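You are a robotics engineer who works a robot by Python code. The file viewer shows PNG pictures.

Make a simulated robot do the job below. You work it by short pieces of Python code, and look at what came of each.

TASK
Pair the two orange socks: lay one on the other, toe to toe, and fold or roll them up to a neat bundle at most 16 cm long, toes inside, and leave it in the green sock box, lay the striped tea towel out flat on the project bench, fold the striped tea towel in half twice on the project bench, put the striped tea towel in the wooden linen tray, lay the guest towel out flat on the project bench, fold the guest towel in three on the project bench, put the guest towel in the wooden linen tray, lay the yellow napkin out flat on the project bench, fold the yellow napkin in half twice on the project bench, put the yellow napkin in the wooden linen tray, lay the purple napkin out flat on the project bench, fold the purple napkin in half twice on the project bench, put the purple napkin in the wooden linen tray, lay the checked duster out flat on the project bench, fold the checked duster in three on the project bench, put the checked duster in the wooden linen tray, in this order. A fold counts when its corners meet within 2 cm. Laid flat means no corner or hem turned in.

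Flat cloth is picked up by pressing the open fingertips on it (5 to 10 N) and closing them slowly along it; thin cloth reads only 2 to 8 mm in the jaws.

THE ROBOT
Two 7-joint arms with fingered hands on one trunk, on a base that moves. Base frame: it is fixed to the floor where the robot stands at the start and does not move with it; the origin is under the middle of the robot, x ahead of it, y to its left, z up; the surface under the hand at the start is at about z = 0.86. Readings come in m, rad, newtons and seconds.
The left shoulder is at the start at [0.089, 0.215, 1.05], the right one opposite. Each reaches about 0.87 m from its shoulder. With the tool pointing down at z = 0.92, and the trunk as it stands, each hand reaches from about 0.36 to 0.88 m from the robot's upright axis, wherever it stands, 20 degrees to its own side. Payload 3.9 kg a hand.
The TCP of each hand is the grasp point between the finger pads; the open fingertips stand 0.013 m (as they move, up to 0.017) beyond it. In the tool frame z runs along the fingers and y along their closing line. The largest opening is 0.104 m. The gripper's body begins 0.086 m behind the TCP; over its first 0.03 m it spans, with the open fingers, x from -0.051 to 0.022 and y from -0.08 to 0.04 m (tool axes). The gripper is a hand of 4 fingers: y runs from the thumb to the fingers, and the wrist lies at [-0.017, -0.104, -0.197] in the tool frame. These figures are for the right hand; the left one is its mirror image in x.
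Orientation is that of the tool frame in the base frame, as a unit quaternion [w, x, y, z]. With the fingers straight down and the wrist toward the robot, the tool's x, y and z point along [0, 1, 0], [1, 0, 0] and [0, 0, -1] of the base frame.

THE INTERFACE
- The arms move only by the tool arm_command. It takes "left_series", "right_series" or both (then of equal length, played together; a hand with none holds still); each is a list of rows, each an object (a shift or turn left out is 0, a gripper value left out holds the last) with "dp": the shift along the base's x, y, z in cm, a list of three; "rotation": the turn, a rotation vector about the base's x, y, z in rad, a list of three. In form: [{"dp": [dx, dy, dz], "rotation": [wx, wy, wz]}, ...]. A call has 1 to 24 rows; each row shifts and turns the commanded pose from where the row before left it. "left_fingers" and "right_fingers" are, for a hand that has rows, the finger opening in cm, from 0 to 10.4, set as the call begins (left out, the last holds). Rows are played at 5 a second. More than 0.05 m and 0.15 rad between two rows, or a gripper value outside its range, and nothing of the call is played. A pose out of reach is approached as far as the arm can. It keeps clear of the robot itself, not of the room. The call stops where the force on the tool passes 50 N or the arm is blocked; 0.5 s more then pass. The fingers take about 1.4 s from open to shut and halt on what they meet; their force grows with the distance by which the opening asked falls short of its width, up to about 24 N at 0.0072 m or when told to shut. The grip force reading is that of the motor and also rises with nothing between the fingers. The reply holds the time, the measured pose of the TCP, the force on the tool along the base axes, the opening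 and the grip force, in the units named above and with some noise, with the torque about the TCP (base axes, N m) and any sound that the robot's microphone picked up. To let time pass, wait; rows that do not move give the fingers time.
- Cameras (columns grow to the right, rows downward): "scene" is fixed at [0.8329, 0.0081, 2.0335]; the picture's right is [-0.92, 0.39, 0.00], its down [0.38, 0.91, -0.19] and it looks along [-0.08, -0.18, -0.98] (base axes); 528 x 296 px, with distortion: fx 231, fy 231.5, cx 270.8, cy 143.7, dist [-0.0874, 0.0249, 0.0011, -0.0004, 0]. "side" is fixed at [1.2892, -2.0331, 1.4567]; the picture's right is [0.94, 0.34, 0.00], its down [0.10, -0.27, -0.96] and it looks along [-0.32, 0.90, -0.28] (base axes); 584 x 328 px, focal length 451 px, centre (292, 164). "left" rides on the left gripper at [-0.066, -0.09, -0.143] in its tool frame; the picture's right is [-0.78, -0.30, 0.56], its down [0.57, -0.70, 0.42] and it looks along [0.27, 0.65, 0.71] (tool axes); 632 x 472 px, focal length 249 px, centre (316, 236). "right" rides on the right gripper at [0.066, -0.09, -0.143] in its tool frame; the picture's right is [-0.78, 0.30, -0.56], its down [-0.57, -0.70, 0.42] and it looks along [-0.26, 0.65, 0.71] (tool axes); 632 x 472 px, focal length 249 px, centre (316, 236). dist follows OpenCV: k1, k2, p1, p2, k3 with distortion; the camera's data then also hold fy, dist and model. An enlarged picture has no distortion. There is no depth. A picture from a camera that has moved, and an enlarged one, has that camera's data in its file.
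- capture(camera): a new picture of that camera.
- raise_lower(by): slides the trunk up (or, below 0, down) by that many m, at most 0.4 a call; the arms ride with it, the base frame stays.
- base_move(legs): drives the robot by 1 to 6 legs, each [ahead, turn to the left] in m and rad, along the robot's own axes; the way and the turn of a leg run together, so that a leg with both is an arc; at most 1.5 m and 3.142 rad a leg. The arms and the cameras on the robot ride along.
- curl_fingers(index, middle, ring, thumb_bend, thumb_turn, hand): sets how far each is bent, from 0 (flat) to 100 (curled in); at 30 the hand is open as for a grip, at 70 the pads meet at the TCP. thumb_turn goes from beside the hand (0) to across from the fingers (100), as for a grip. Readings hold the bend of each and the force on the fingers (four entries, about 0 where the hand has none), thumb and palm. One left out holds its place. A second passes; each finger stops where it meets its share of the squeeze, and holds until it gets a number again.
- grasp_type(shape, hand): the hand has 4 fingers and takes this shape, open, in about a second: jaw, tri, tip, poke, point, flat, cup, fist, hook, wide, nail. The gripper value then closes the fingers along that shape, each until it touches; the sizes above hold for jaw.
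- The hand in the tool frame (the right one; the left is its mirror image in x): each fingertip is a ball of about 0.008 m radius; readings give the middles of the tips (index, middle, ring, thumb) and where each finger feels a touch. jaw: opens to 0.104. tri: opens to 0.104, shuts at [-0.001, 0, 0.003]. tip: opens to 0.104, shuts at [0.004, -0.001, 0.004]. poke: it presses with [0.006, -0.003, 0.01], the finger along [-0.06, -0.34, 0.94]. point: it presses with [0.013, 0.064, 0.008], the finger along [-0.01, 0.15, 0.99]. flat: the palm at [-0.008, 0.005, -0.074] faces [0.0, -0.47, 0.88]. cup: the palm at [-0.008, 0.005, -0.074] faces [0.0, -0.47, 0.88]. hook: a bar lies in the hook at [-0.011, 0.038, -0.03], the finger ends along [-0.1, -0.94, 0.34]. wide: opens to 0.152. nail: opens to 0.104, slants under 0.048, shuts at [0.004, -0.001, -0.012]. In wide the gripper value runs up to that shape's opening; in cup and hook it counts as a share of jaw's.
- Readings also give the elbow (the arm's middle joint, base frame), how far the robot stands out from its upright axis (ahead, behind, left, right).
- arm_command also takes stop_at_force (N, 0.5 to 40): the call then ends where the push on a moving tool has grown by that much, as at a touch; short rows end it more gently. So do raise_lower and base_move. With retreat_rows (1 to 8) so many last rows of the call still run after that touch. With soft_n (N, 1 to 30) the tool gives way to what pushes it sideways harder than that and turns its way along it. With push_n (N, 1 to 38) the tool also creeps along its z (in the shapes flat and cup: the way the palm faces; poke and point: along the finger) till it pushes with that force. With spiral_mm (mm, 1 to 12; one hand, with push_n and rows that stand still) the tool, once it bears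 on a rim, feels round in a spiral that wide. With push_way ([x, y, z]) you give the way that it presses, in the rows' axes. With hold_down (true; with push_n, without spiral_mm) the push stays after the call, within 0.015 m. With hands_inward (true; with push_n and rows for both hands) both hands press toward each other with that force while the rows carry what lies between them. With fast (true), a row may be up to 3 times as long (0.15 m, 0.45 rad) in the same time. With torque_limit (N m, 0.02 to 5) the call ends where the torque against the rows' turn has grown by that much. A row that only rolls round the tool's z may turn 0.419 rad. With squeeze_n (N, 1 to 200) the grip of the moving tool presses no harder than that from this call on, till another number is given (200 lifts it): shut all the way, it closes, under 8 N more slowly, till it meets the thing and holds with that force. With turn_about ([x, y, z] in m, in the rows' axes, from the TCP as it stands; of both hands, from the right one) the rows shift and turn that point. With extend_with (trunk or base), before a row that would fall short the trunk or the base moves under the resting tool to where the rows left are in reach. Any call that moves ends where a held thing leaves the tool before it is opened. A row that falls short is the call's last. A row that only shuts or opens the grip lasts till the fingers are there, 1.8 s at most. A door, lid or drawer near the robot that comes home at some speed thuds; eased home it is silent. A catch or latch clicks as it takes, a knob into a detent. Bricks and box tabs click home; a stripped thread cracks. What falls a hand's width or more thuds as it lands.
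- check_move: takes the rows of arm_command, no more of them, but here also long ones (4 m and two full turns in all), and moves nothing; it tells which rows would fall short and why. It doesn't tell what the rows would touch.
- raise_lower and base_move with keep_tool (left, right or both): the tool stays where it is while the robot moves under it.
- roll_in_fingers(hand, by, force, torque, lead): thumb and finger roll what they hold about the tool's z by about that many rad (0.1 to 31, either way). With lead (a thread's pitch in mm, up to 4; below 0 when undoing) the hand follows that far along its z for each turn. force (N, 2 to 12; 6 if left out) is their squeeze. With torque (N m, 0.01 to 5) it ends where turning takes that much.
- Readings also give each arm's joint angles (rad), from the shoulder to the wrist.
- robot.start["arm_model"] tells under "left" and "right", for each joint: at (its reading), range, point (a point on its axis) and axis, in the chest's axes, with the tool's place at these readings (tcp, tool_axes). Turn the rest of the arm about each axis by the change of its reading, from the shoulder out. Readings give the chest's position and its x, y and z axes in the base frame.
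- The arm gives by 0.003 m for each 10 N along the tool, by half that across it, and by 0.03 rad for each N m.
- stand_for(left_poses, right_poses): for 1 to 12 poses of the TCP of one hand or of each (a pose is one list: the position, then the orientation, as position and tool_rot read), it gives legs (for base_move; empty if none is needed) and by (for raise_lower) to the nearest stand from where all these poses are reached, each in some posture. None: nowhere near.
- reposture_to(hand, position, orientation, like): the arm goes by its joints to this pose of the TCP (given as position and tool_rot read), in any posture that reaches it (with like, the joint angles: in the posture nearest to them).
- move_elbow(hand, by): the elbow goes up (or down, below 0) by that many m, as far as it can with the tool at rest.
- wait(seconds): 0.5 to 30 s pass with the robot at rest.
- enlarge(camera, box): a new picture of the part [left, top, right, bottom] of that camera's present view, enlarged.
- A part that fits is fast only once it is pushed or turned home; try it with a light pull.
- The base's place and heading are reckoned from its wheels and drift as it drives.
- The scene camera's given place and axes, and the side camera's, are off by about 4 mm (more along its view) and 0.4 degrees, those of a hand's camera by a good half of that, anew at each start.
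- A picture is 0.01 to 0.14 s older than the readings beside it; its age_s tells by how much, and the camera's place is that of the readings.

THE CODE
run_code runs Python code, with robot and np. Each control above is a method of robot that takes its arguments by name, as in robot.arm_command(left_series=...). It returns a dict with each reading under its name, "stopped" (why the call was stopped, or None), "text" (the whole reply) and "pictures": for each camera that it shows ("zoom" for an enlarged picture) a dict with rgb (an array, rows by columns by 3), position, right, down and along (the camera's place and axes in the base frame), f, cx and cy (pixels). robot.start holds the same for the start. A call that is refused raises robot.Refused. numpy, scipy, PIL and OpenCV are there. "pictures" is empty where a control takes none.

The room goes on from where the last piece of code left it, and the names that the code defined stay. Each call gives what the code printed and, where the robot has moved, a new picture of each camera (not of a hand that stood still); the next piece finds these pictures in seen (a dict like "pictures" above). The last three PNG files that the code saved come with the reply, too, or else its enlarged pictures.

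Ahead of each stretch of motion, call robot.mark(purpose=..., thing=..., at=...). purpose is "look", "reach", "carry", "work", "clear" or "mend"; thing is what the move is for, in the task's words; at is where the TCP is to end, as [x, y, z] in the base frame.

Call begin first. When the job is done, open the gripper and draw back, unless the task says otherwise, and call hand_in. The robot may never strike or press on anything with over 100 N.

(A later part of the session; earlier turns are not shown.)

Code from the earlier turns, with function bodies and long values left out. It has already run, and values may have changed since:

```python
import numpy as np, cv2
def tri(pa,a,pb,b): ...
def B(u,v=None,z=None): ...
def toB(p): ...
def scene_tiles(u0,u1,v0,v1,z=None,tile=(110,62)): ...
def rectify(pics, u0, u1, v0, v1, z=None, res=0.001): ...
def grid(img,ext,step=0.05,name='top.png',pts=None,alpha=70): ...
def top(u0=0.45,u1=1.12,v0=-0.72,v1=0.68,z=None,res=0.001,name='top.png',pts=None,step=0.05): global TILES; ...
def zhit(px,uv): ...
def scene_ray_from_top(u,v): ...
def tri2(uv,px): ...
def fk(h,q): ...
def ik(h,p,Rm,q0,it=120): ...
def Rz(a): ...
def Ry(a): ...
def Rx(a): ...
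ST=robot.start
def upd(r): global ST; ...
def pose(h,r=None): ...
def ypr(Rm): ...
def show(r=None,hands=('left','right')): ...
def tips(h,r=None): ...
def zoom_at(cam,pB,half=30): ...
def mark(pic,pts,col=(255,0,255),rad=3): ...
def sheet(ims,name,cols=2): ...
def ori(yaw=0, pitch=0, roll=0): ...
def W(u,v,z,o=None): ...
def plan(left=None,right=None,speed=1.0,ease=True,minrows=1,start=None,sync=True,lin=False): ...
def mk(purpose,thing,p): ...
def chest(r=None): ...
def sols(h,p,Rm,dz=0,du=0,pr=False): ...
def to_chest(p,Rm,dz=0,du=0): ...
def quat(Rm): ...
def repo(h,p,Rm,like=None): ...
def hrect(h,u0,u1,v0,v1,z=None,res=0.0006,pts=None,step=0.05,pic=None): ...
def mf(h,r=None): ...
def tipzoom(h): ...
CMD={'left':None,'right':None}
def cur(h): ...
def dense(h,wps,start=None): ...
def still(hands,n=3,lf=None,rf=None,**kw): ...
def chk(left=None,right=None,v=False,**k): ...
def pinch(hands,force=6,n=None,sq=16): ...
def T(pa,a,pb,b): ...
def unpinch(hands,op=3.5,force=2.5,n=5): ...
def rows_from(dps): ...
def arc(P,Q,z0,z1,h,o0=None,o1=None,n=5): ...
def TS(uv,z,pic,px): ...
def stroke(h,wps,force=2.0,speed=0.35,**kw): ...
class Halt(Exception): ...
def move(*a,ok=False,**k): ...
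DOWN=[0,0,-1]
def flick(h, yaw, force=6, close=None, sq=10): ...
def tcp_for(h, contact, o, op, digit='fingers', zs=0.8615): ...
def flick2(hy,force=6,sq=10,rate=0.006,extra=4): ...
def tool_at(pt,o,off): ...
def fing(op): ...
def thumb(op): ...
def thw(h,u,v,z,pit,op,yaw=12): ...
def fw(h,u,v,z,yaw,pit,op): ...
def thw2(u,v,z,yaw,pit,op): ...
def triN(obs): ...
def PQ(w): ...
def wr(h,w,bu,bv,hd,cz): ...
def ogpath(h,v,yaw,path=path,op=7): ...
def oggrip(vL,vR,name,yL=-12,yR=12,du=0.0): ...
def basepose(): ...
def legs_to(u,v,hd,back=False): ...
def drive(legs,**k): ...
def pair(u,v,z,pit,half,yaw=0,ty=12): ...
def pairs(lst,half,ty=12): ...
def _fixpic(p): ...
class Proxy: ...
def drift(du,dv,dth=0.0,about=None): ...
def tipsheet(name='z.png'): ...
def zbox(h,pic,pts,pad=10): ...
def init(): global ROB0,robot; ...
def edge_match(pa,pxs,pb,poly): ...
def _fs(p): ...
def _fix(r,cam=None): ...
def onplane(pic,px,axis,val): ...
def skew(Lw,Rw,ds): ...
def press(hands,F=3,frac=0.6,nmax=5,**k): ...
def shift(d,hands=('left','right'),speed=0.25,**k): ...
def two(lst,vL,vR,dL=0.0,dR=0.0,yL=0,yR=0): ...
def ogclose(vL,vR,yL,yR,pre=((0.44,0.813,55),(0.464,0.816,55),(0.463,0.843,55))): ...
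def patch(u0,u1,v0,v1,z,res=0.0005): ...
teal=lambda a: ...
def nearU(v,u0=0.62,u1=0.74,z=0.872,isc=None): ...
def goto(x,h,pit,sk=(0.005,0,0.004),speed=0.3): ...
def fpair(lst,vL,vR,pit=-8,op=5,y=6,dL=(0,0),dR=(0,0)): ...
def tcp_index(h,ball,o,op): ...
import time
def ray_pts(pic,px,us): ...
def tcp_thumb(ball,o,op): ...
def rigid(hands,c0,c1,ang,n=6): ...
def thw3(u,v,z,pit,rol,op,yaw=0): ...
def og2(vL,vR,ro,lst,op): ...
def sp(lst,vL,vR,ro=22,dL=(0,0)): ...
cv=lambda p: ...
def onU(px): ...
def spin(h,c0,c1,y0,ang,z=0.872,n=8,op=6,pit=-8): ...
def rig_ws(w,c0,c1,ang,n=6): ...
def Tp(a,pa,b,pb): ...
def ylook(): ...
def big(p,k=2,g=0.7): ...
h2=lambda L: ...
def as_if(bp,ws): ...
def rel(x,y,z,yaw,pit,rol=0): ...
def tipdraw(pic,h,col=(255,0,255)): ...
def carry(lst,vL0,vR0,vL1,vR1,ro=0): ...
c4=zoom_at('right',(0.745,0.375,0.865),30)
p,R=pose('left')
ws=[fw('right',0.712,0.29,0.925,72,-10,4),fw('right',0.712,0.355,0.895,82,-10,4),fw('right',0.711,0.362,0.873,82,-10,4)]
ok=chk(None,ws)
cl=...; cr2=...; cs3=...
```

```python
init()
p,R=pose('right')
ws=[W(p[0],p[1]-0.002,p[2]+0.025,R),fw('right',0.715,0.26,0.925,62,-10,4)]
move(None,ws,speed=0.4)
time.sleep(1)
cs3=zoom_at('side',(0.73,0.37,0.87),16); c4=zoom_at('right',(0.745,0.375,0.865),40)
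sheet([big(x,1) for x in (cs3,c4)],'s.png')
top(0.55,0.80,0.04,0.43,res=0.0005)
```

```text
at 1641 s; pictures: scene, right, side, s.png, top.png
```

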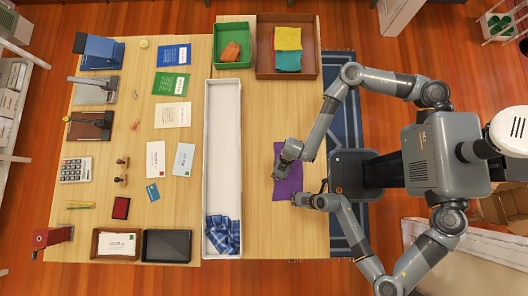

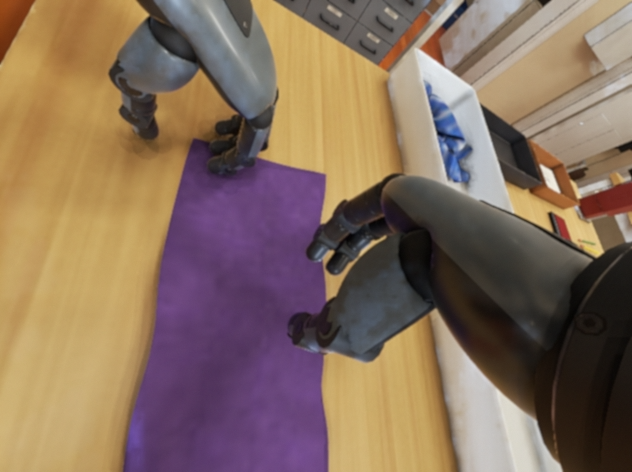

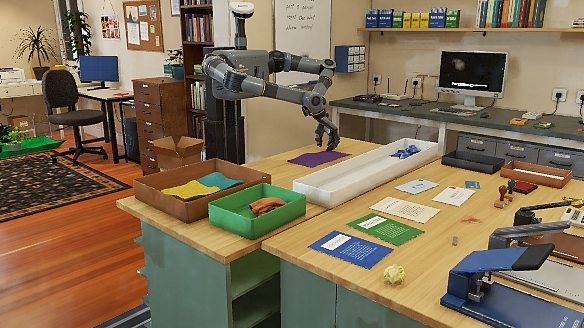

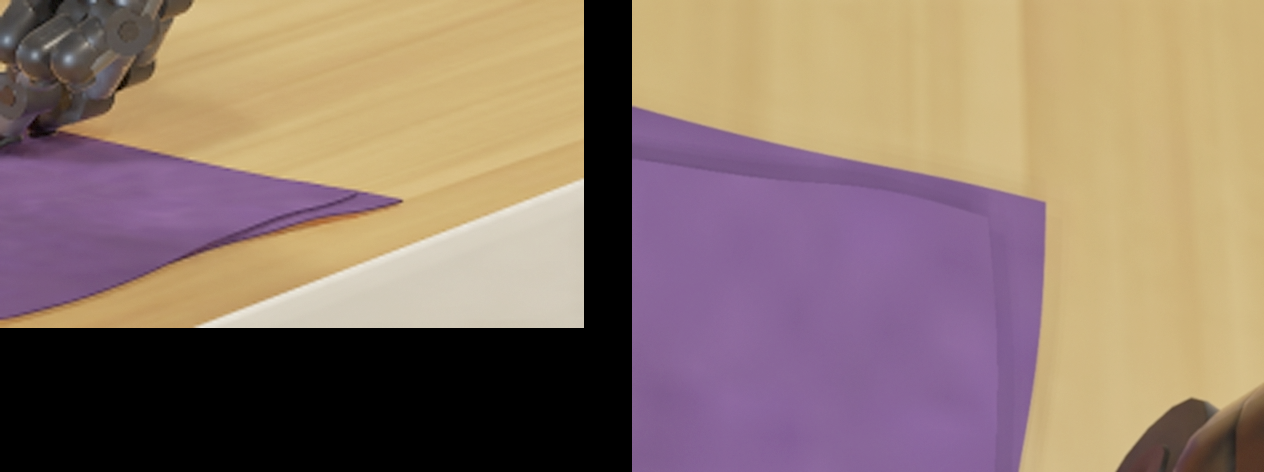

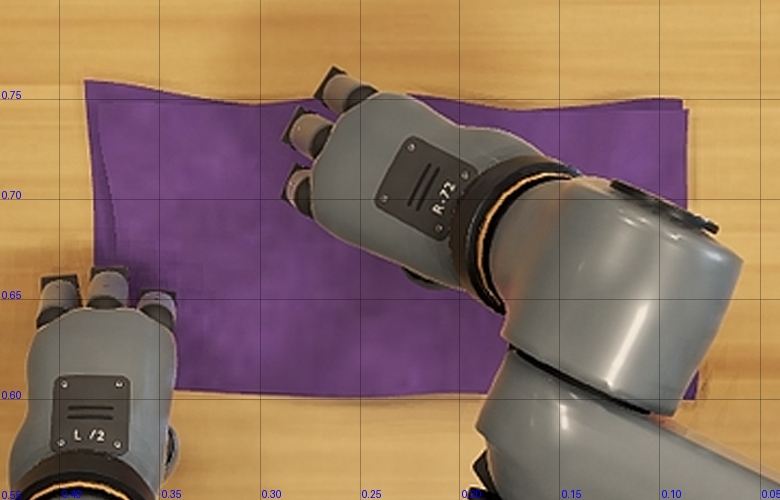

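```python
init()
print('bottom',T(c4,(414,202),cs3,(402,201)),'top',T(c4,(357,216),cs3,(356,193)))
c0=(0.678,0.234); c1=(0.648,0.234)
wl=fw('left',0.678,0.328,0.871,8,-13,4); wr=fw('right',0.668,0.128,0.871,88,-13,4)
La=[fw('left',0.635,0.358,0.893,1,-12,4),fw('left',0.675,0.33,0.892,8,-13,4),fw('left',0.678,0.328,0.875,8,-13,4)]
Ra=[fw('right',0.695,0.19,0.92,74,-11,4),fw('right',0.67,0.131,0.895,88,-13,4),fw('right',0.668,0.128,0.875,88,-13,4)]
Lr=rig_ws(wl,c0,c1,-90); Rr=rig_ws(wr,c0,c1,-90)
print(chk(La+Lr,Ra+Rr))
```

```text
bottom (array([0.761, 0.385, 0.865]), np.float64(0.003)) top (array([0.749, 0.378, 0.867]), np.float64(0.0033))
True
at 1641 s; pictures: scene, side
```

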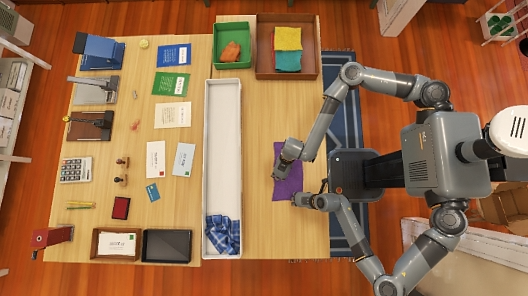

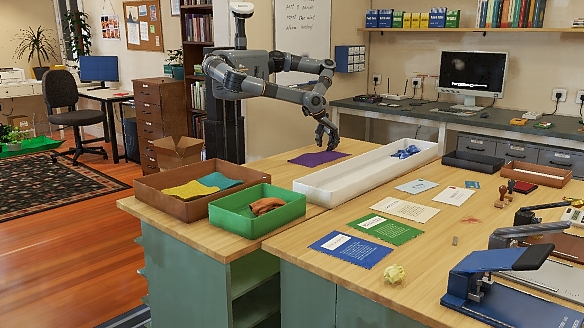

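```python
init()
c0=(0.678,0.234); c1=(0.648,0.234)
wl=fw('left',0.668,0.340,0.871,-88,-13,4); wr=fw('right',0.678,0.140,0.871,-8,-13,4)
La=[fw('left',0.633,0.361,0.893,-4,-12,4),fw('left',0.655,0.35,0.905,-50,-13,4),fw('left',0.667,0.341,0.892,-88,-13,4),fw('left',0.668,0.340,0.875,-88,-13,4)]
Ra=[fw('right',0.71,0.22,0.925,52,-10,4),fw('right',0.69,0.165,0.915,20,-12,4),fw('right',0.679,0.141,0.892,-8,-13,4),fw('right',0.678,0.140,0.875,-8,-13,4)]
Lr=rig_ws(wl,c0,c1,90); Rr=rig_ws(wr,c0,c1,90)
CMD['left']=CMD['right']=None
ok=chk(La+Lr,Ra+Rr); print(ok)
if ok:
    mk('work','purple napkin',(0.50,0.234,0.878))
    move(La,Ra,speed=0.5)
    press(['left','right'],3.5)
    top(0.55,0.80,0.04,0.43,res=0.0005,name='z.png')
    Lr,Rr=rigid(['left','right'],c0,c1,90)
    move(Lr,Rr,speed=0.35,push_n=3.5,push_way=DOWN)
    CMD['left']=CMD['right']=None
    show(); print(np.round(tips('left'),3),np.round(tips('right'),3))
    top(0.44,0.84,0.08,0.40,res=0.0005)
```

```text
True
press [([0.666, 0.3679, 0.8803], 3.2), ([0.6523, 0.1455, 0.8795], 2.4)]
t 1657.2 stopped None
 left  p [0.5126 0.2234 0.8806] ypr [ 2.2 13.9  0.1] F [0.1 0.4 2. ] open 0.04 gf 0.1 ff [0.0, 0.0, 0.0, 0.0, 0.0, 0.1] elb [0.41 0.58 1.14]
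 right p [0.7351 0.2092 0.8804] ypr [82.3 12.4 -0.2] F [ 0.6 -1.8  4.4] open 0.0399 gf 0.0 ff [0.0, 0.1, 0.0, 0.0, 0.0, 0.1] elb [ 0.47 -0.04  1.2 ]
[[0.539 0.216 0.869]
 [0.538 0.236 0.87 ]
 [0.539 0.257 0.873]
 [0.484 0.223 0.885]] [[0.729 0.237 0.871]
 [0.75  0.235 0.87 ]
 [0.771 0.232 0.875]
 [0.731 0.18  0.884]]
at 1657 s; pictures: scene, right, left, side, z.png, top.png
```

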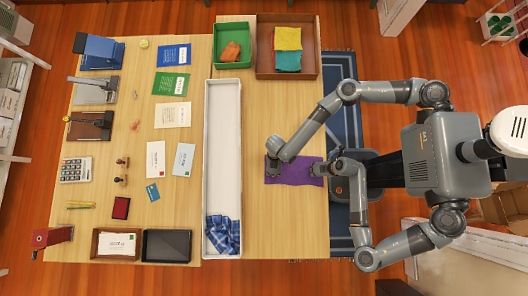

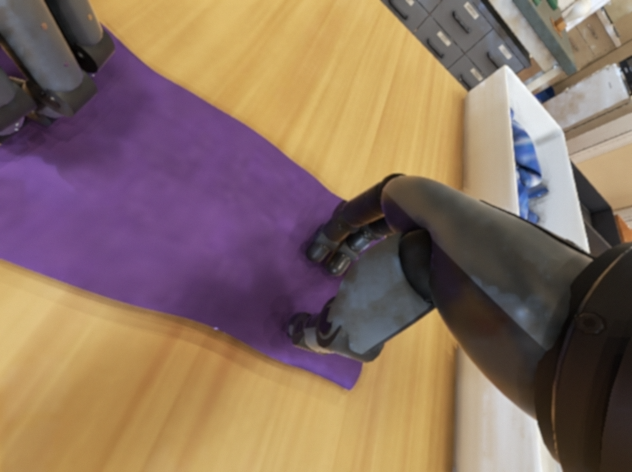

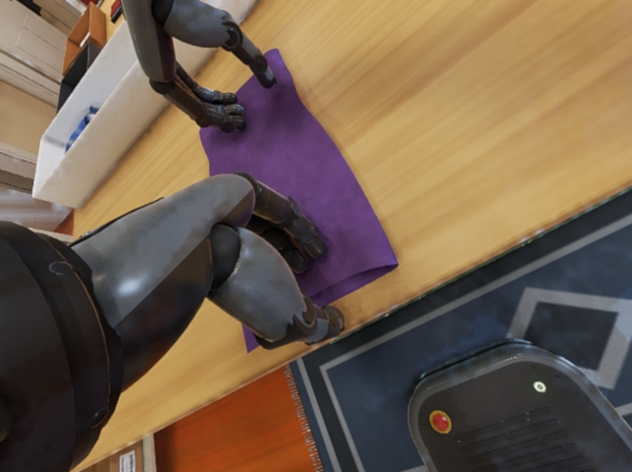

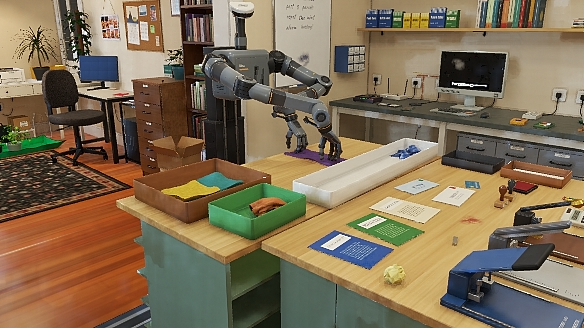

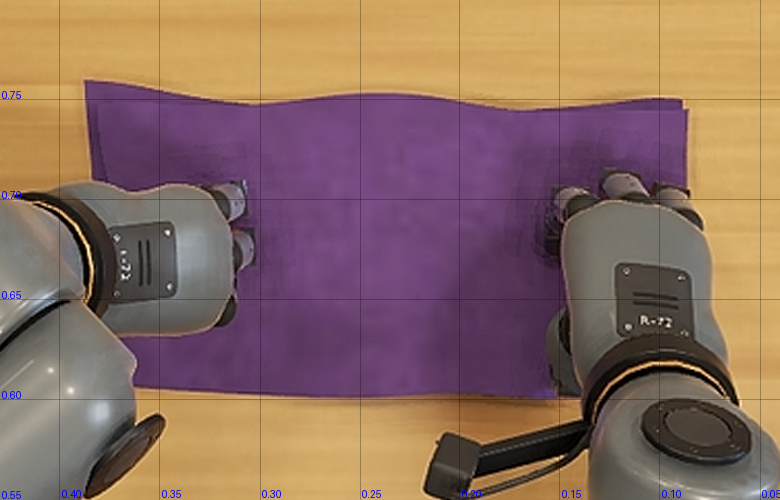

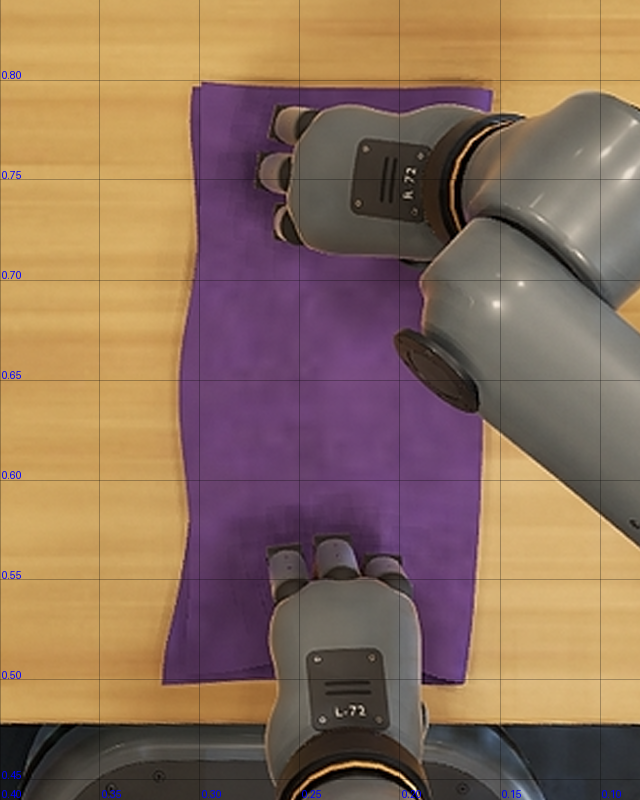

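```python
init()
shift({'left':(-0.052,-0.005,0),'right':(-0.0515,0.005,0)},speed=0.15,push_n=3.5,push_way=DOWN)
CMD['left']=CMD['right']=None
show(); print(np.round(tips('left'),3))
top(0.42,0.80,0.08,0.40,res=0.0005)
```

```text
t 1659.3 stopped None
 left  p [0.4631 0.2167 0.8793] ypr [ 2.  13.9  0.1] F [0.8 0.2 1.9] open 0.04 gf 0.1 ff [0.0, 0.0, 0.0, 0.1, 0.0, 0.1] elb [0.4  0.58 1.13]
 right p [0.6837 0.2132 0.8801] ypr [82.  12.7 -0.2] F [ 0.7 -0.8  2.7] open 0.041 gf 0.0 ff [0.0, 0.0, 0.0, 0.0, 0.0, 0.1] elb [ 0.46 -0.08  1.2 ]
[[0.489 0.209 0.87 ]
 [0.488 0.229 0.868]
 [0.49  0.251 0.872]
 [0.435 0.216 0.884]]
at 1660 s; pictures: scene, right, left, side, top.png
```

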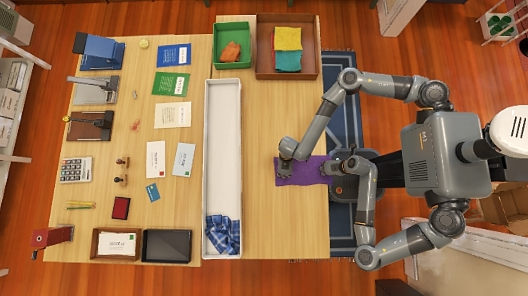

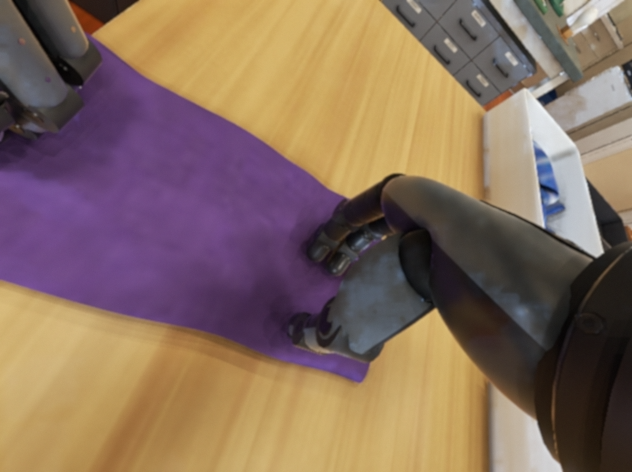

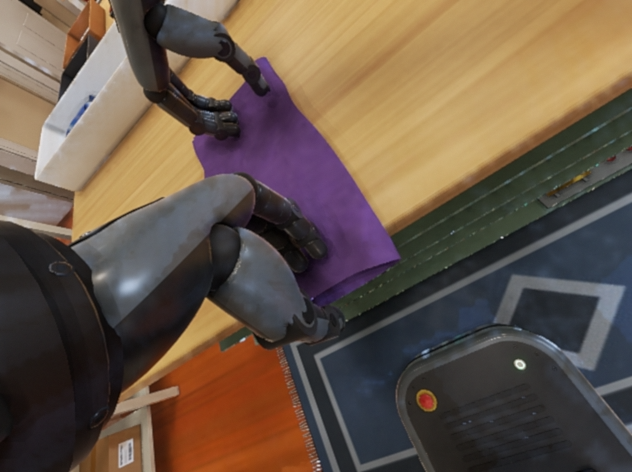

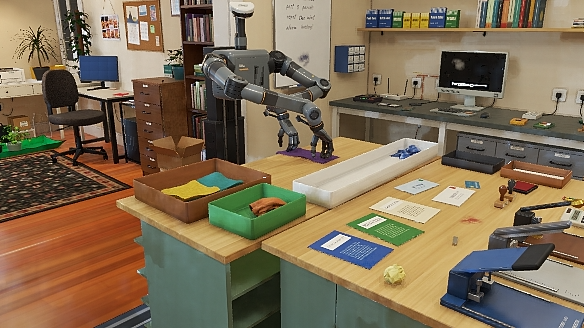

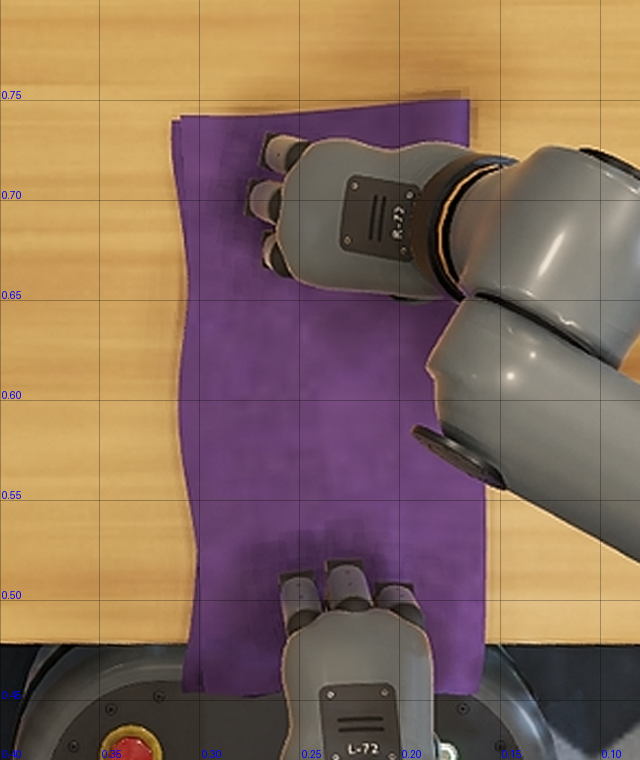

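```python
init()
vL,vR=0.283,0.176
pL,RL=pose('left'); pR,RR=pose('right')
La=[W(pL[0],pL[1],pL[2]+0.022,RL),thw3(0.425,0.265,0.915,0,-8,7),thw3(0.415,vL+0.005,0.90,10,-15,7),thw3(0.407,vL,0.878,24,-22,7),thw3(0.403,vL,0.838,43,-22,7),thw3(0.44,vL,0.81,54,-22,7)]
Ra=[W(pR[0],pR[1],pR[2]+0.025,RR),W(0.60,0.15,0.945,ori(48,-4,8)),thw3(0.46,0.145,0.915,10,16,7,yaw=15),thw3(0.407,vR-0.004,0.88,24,22,7),thw3(0.403,vR,0.838,43,22,7),thw3(0.44,vR,0.81,54,22,7)]
L2,R2=og2(vL,vR,22,[(0.476,0.810),(0.476,0.820)],7)
ok=chk(La+L2,Ra+R2); print(ok)
if ok:
    mk('reach','purple napkin',(0.48,0.23,0.88))
    move(La[:1],Ra[:1],speed=0.4)
    move(La[1:],Ra[1:],lf=7,rf=7,speed=0.5)
    show()
    cl=zoom_at('left',(0.46,0.25,0.85),130); cr=zoom_at('right',(0.46,0.21,0.85),130)
    sheet([big(x,1) for x in (cl,cr)],'s.png')
    top(0.42,0.80,0.08,0.40,res=0.0005)
```

```text
True
t 1668.1 stopped None
 left  p [0.4645 0.2837 0.8471] ypr [  0.6 -54.2 -22.4] F [-0.1  0.3 -0.3] open 0.0706 gf 0.0 ff [0.0, 0.0, 0.0, 0.1, 0.0, 0.1] elb [0.28 0.64 1.07]
 right p [0.4664 0.1736 0.8463] ypr [ -0.1 -54.   22.3] F [-0.3 -1.4  0.6] open 0.0669 gf 0.0 ff [0.0, 0.1, 0.0, 0.0, 0.1, 0.0] elb [ 0.16 -0.19  1.04]
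at 1668 s; pictures: scene, right, left, side, s.png, top.png
```

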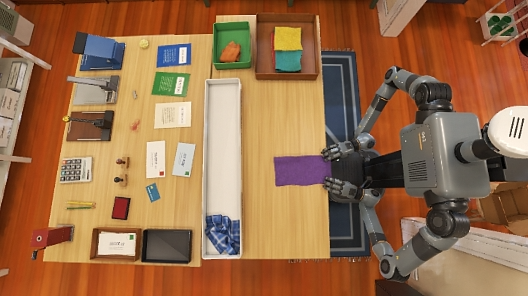

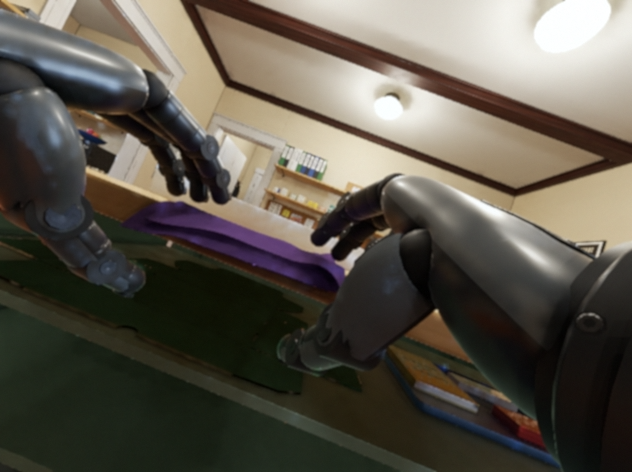

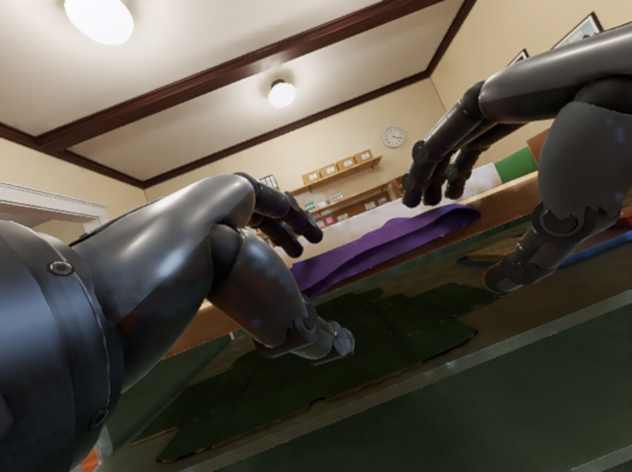

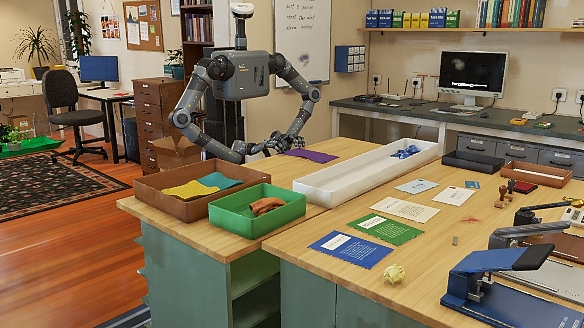

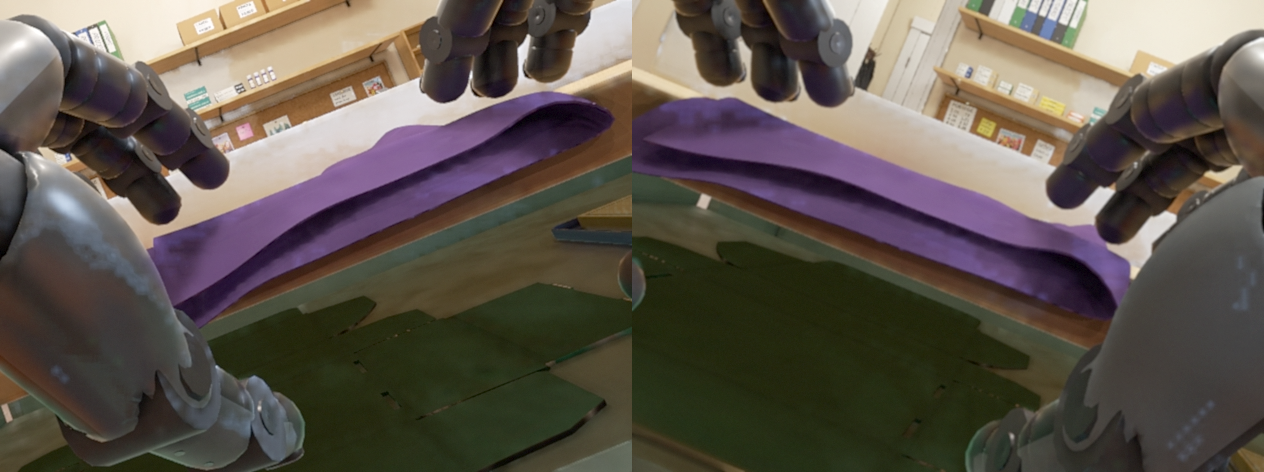

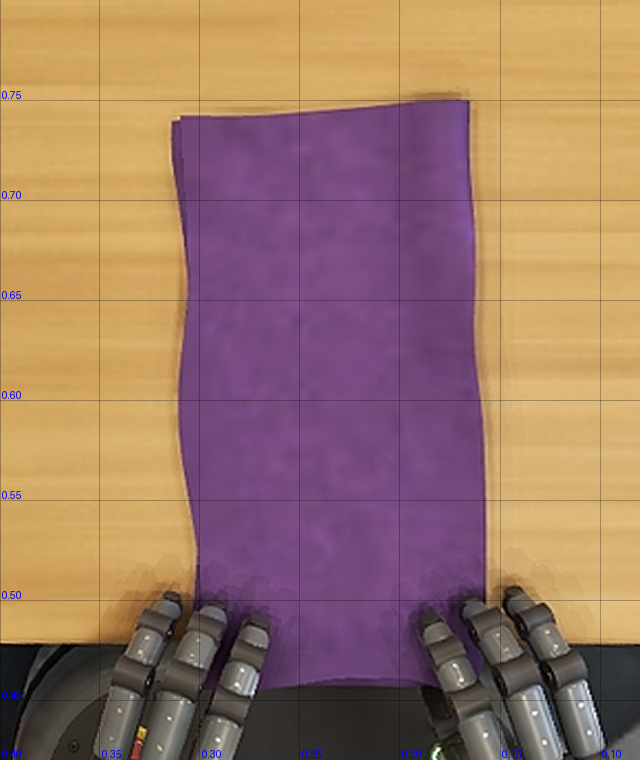

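```python
init()
move(*og2(vL,vR,22,[(0.472,0.814),(0.469,0.831),(0.467,0.843)],7),speed=0.3)
move(*og2(vL,vR,22,[(0.466,0.859)],3.5),lf=3.5,rf=3.5,minrows=3,speed=0.3)
show()
cl=zoom_at('left',(0.46,0.19,0.865),70); cr=zoom_at('right',(0.46,0.275,0.865),70); cs=zoom_at('side',(0.47,0.23,0.865),25); cc=zoom_at('scene',(0.47,0.23,0.865),22)
sheet([big(x,1) for x in (cl,cr,cs,cc)],'s.png')
```

```text
t 1670.7 stopped None
 left  p [0.4775 0.2835 0.8817] ypr [  0.6 -55.  -22.2] F [ 0.3  0.7 -0.4] open 0.0361 gf 0.0 ff [0.0, 0.1, 0.1, 0.0, 0.0, 0.0] elb [0.28 0.65 1.09]
 right p [0.4758 0.1769 0.8818] ypr [ -0.1 -54.7  22.2] F [-0.4  1.   0.1] open 0.0384 gf 6.0 ff [0.0, 0.0, 0.0, 0.1, 0.0, 0.0] elb [ 0.17 -0.2   1.05]
at 1671 s; pictures: scene, right, left, side, s.png
```

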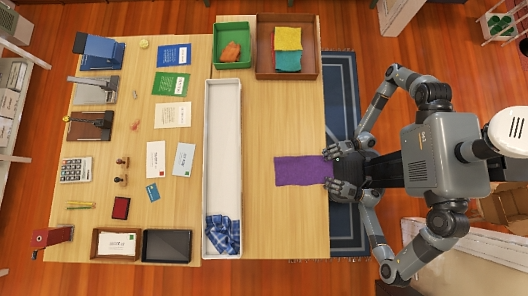

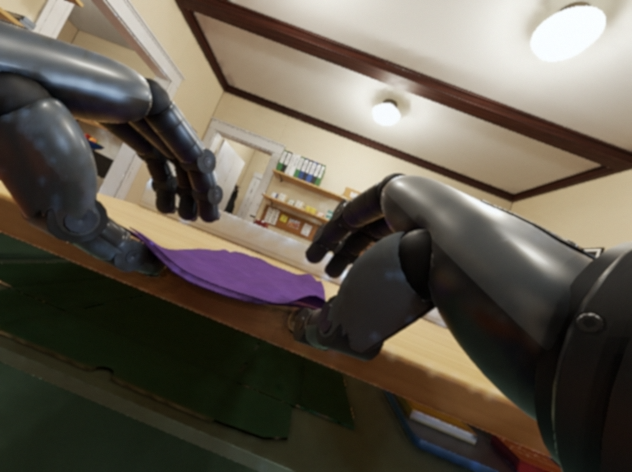

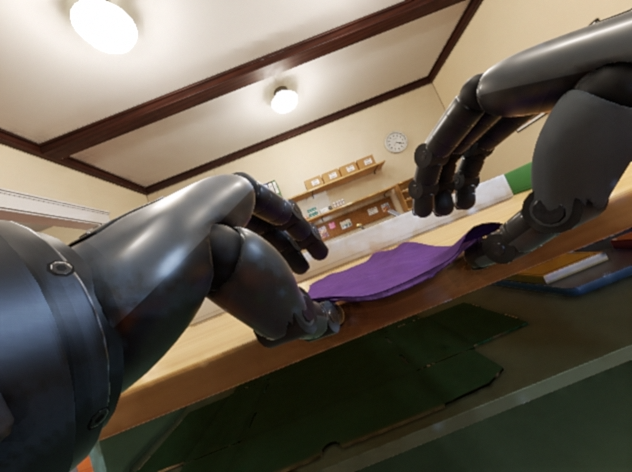

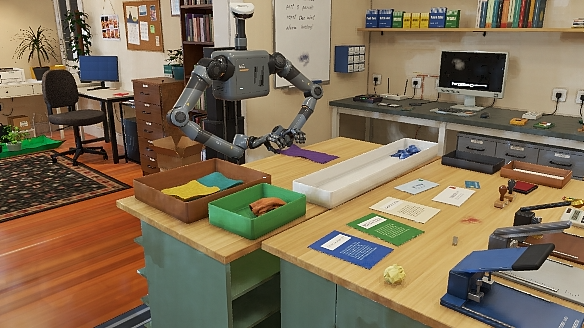

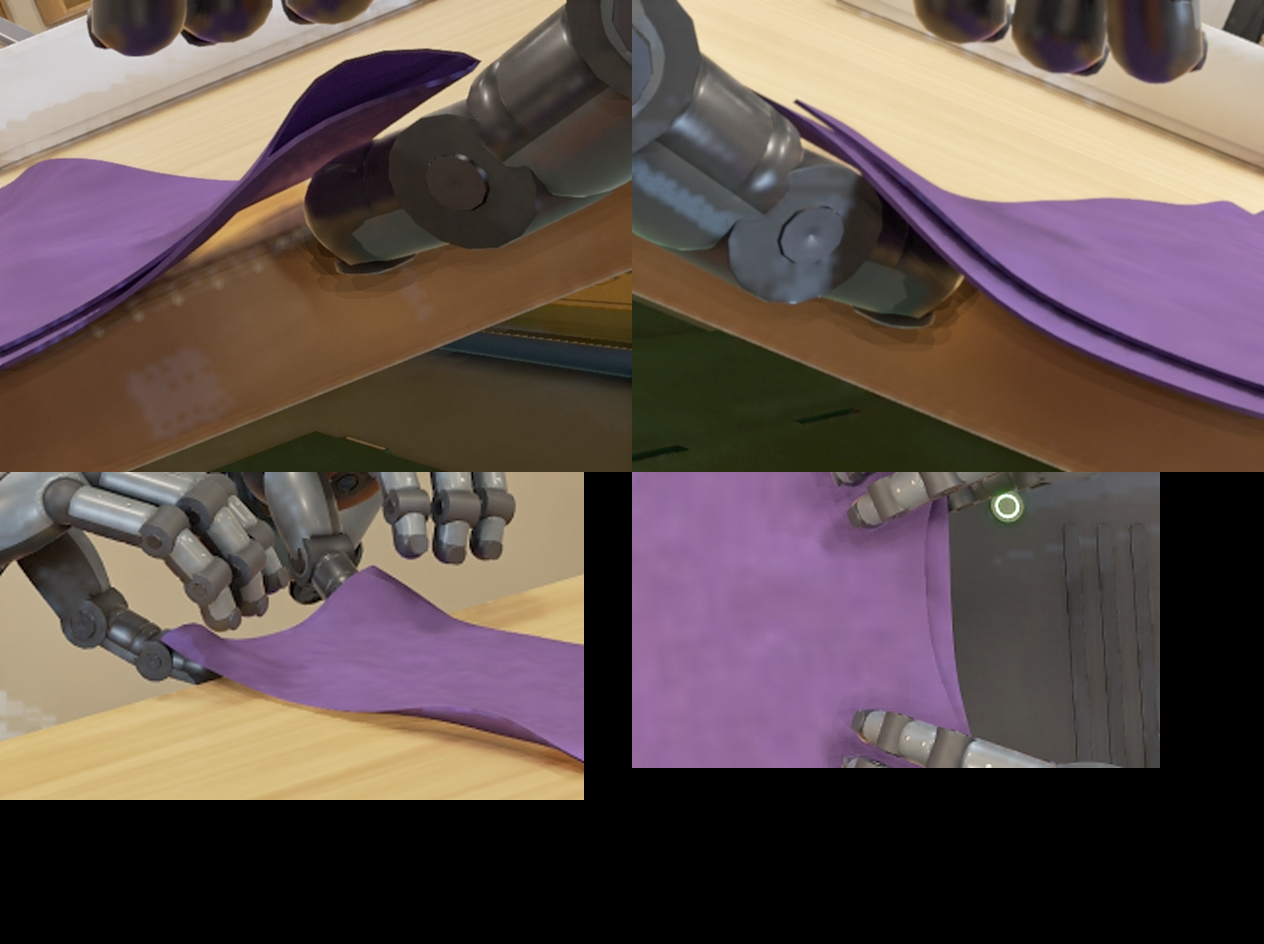

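```python
init()
move(*og2(vL,vR,22,[(0.470,0.874)],0),lf=0,rf=0,minrows=4,hold=4,squeeze_n=18,speed=0.3)
show()
cl0=zoom_at('left',(0.46,0.19,0.878),60); cr0=zoom_at('right',(0.46,0.28,0.878),60)
fold2=[(0.489,0.915,48),(0.528,0.955,33),(0.571,0.986,15),(0.619,0.983,-5),(0.662,0.955,-20),(0.692,0.915,-30)]
L_,R_=carry(fold2,vL,vR,vL+0.008,vR+0.007,ro=22)
ok=chk(L_,R_) and min(ST['left_gripper_force'],ST['right_gripper_force'])>14; print(ok)
if ok:
    mk('work','purple napkin',(0.724,0.237,0.89))
    move(L_,R_,speed=0.35)
    time.sleep(1)
    show()
    top(0.55,0.80,0.10,0.38,res=0.0005)
    cl=zoom_at('left',(0.71,0.21,0.89),110); cr=zoom_at('right',(0.71,0.28,0.89),110)
    sheet([big(x,1) for x in (cl0,cr0,cl,cr)],'s.png')
```

```text
t 1673.4 stopped None
 left  p [0.472  0.2841 0.8823] ypr [  0.6 -55.  -22.2] F [-0.5  0.6  0.1] open 0.0001 gf 17.6 ff [0.0, 0.0, 0.0, 0.0, 0.1, 0.1] elb [0.28 0.65 1.09]
 right p [0.4746 0.1722 0.8812] ypr [ -0.  -54.8  22.1] F [-0.4 -0.4  0.8] open 0.0001 gf 0.0 ff [0.0, 0.0, 0.0, 0.1, 0.0, 0.0] elb [ 0.16 -0.2   1.05]
False
at 1674 s; pictures: scene, right, left, side, 3508_zoom.png, 3510_zoom.png
```

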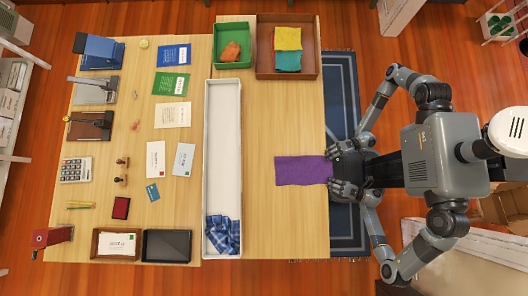

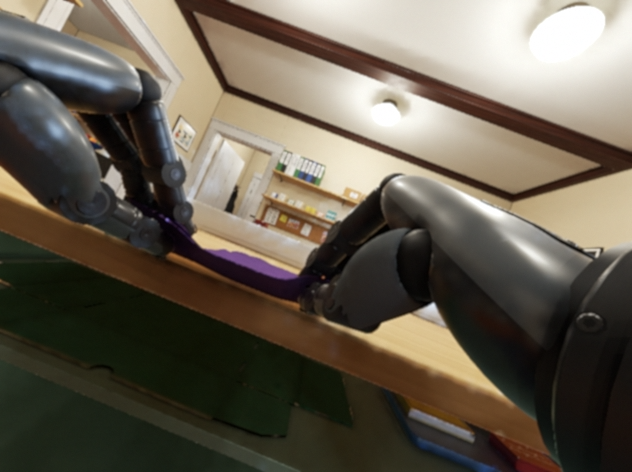

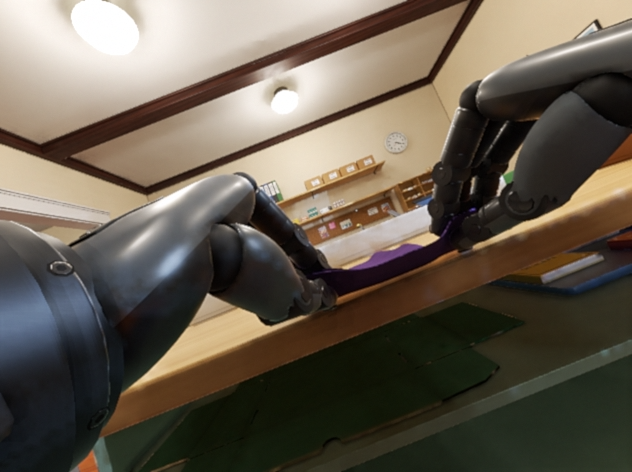

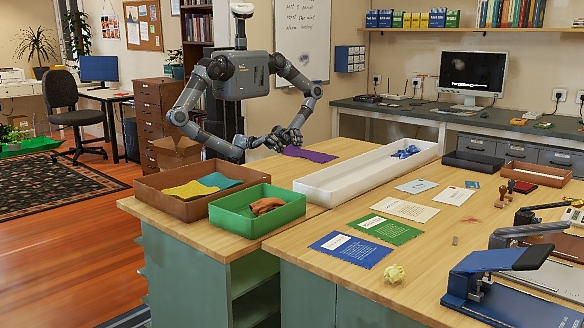

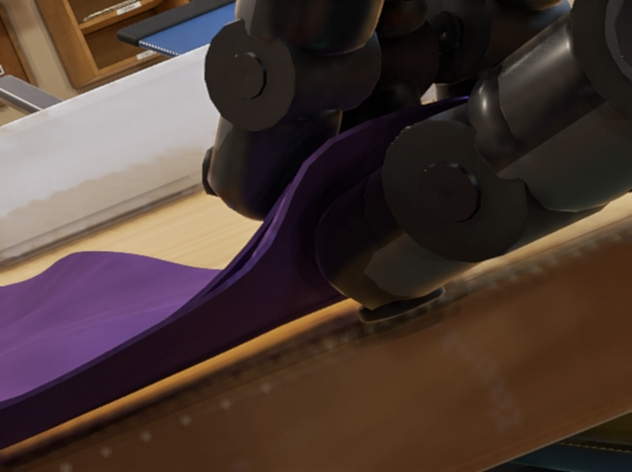

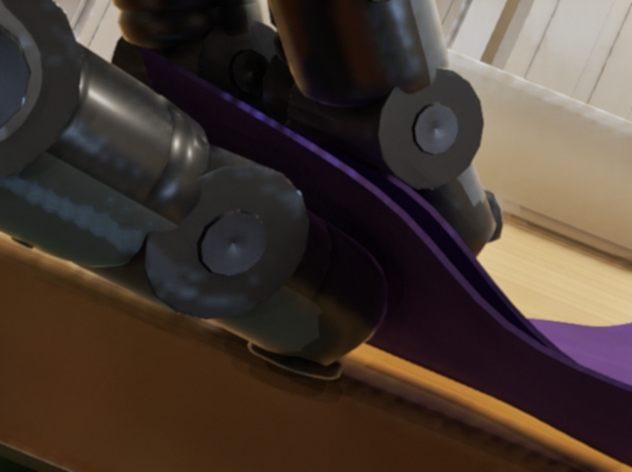

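```python
init()
still(['left','right'],2,lf=0,rf=0)
show()
L_,R_=carry(fold2,0.284,0.174,0.292,0.180,ro=22)
ok=chk(L_,R_) and min(ST['left_gripper_force'],ST['right_gripper_force'])>14; print(ok)
if ok:
    mk('work','purple napkin',(0.724,0.237,0.89))
    move(L_,R_,speed=0.35)
    time.sleep(1)
    show()
    top(0.55,0.80,0.10,0.38,res=0.0005)
    cl=zoom_at('left',(0.71,0.21,0.89),110); cr=zoom_at('right',(0.71,0.28,0.89),110); cs=zoom_at('side',(0.68,0.22,0.89),30)
    sheet([big(x,1) for x in (cl,cr,cs)],'s.png')
```

```text
t 1674.7 stopped None
 left  p [0.4719 0.2842 0.8822] ypr [  0.6 -55.  -22.2] F [-1.  -0.2  1. ] open 0.0001 gf 18.2 ff [0.0, 0.1, 0.1, 0.0, 0.1, 0.0] elb [0.28 0.65 1.09]
 right p [0.4746 0.1722 0.8812] ypr [  0.  -54.8  22.2] F [-0.4  0.2 -0.4] open 0.0001 gf 17.5 ff [0.1, 0.1, 0.0, 0.0, 0.0, 0.0] elb [ 0.16 -0.2   1.05]
True
t 1682.2 stopped None
 left  p [0.6917 0.2928 0.9151] ypr [  0.2  29.8 -21.8] F [ 0.1  0.2 -0.6] open 0.0001 gf 17.9 ff [0.0, 0.0, 0.0, 0.0, 0.0, 0.0] elb [0.44 0.59 1.25]
 right p [0.6915 0.1824 0.9164] ypr [ 0.  29.5 21.7] F [-0.1 -0.3 -0.2] open 0.0001 gf 17.4 ff [0.0, 0.1, 0.1, 0.0, 0.0, 0.0] elb [ 0.4  -0.11  1.11]
at 1682 s; pictures: scene, right, left, side, top.png, s.png
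```

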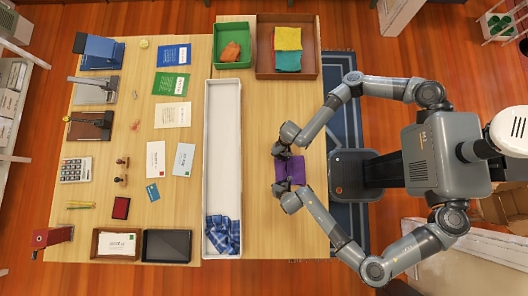

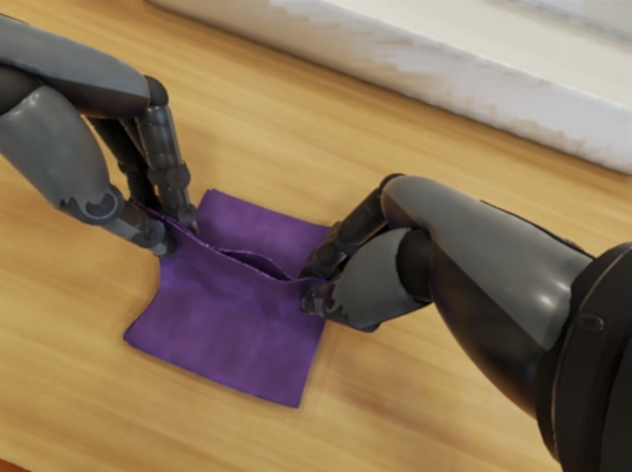

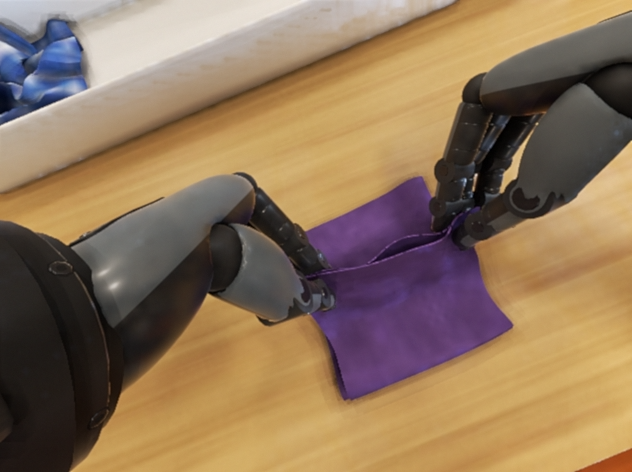

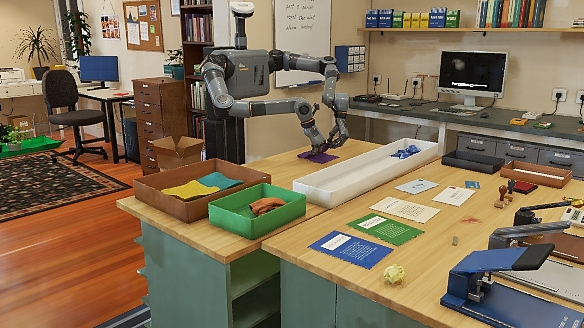

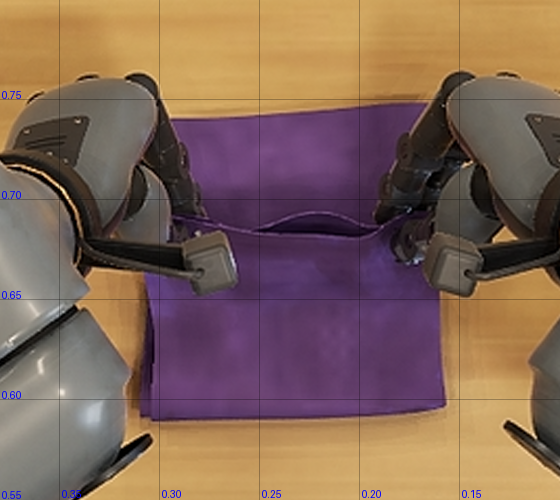

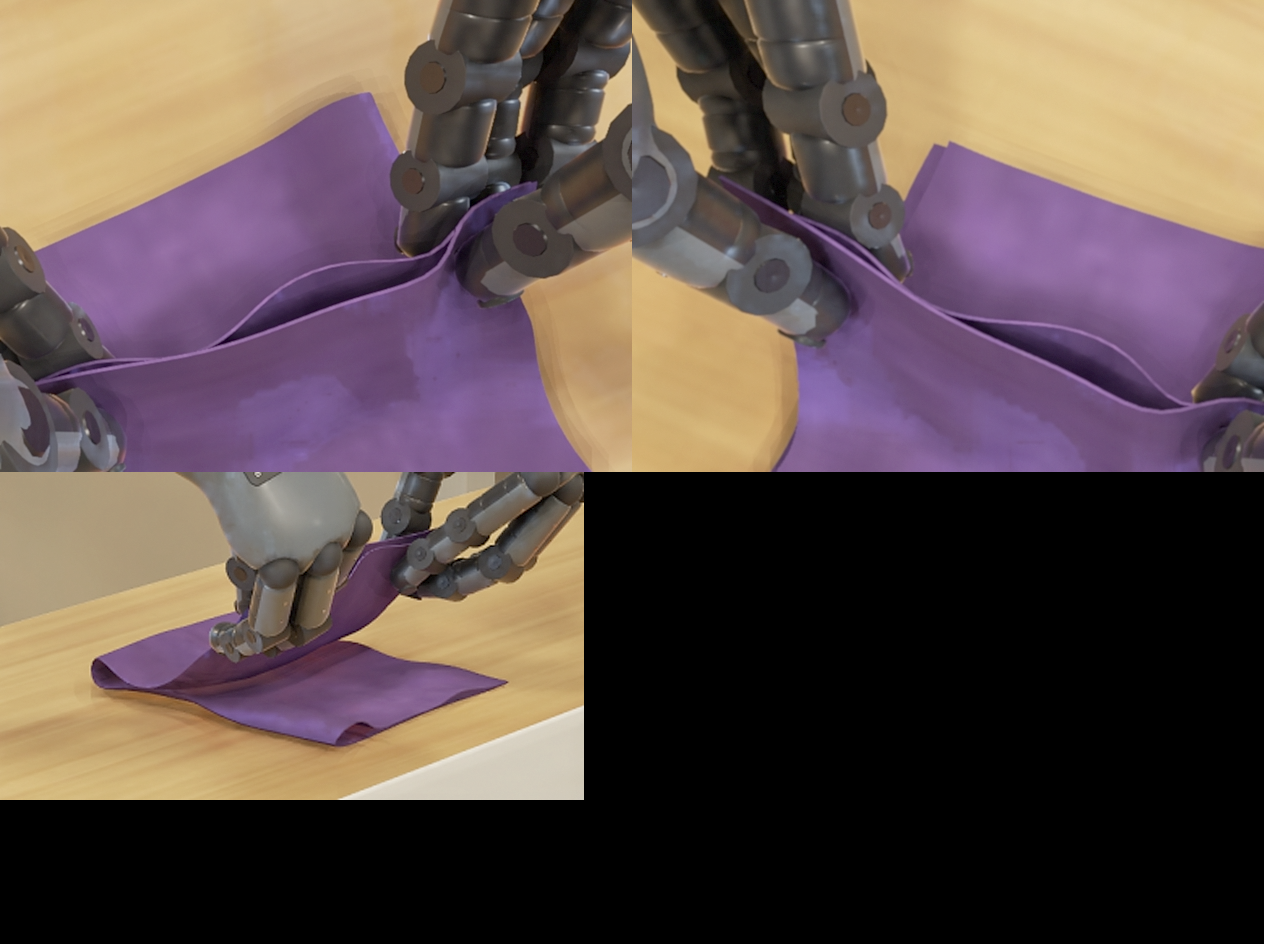

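```python
init()
hc=T(cr,(89,178),cs,(430,59)); print('held',hc,'tcp',np.round(pose('left')[0],3), np.round(tips('left'),3))
print('far A',onplane(cr,(318,142),2,0.865),'far B',onplane(cr,(302,145),2,0.862),'far crease',onplane(cl,(371,94),2,0.864))
print('held right',T(cl,(536,185),cs,(250,148)))
```

```text
held (array([0.696, 0.308, 0.936]), np.float64(0.0107)) tcp [0.692 0.293 0.915] [[0.695 0.285 0.913]
 [0.691 0.3   0.905]
 [0.687 0.32  0.906]
 [0.679 0.292 0.917]]
far A [0.742 0.305 0.865] far B [0.739 0.311 0.862] far crease [0.751 0.163 0.864]
held right (array([0.698, 0.162, 0.916]), np.float64(0.0034))
at 1682 s; pictures: none, as the robot has not moved
```

```python
init()
L_,R_=sp([(0.716,0.901,-36),(0.728,0.890,-39)],0.291,0.180,dL=(-0.008,0))
ok=chk(L_,R_); print(ok)
if ok:
    move(L_,R_,speed=0.25)
    time.sleep(1)
    show()
    top(0.55,0.80,0.10,0.38,res=0.0005)
    cl=zoom_at('left',(0.725,0.21,0.875),110); cr=zoom_at('right',(0.725,0.28,0.875),110); cs=zoom_at('side',(0.69,0.22,0.88),30)
    sheet([big(x,1) for x in (cl,cr,cs)],'s.png')
```

```text
True
t 1683.7 stopped None
 left  p [0.7189 0.2918 0.8898] ypr [  0.3  39.  -21.6] F [-0.3 -0.7  0.9] open 0.0001 gf 18.1 ff [0.0, 0.2, 0.0, 0.0, 0.0, 0.0] elb [0.46 0.53 1.22]
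 right p [0.7296 0.1778 0.89  ] ypr [-0.1 39.1 21.9] F [-0.6  0.5  0.5] open 0.0001 gf 17.6 ff [0.0, 0.1, 0.0, 0.0, 0.0, 0.0] elb [ 0.44 -0.05  1.14]
at 1684 s; pictures: scene, right, left, side, top.png, s.png
```

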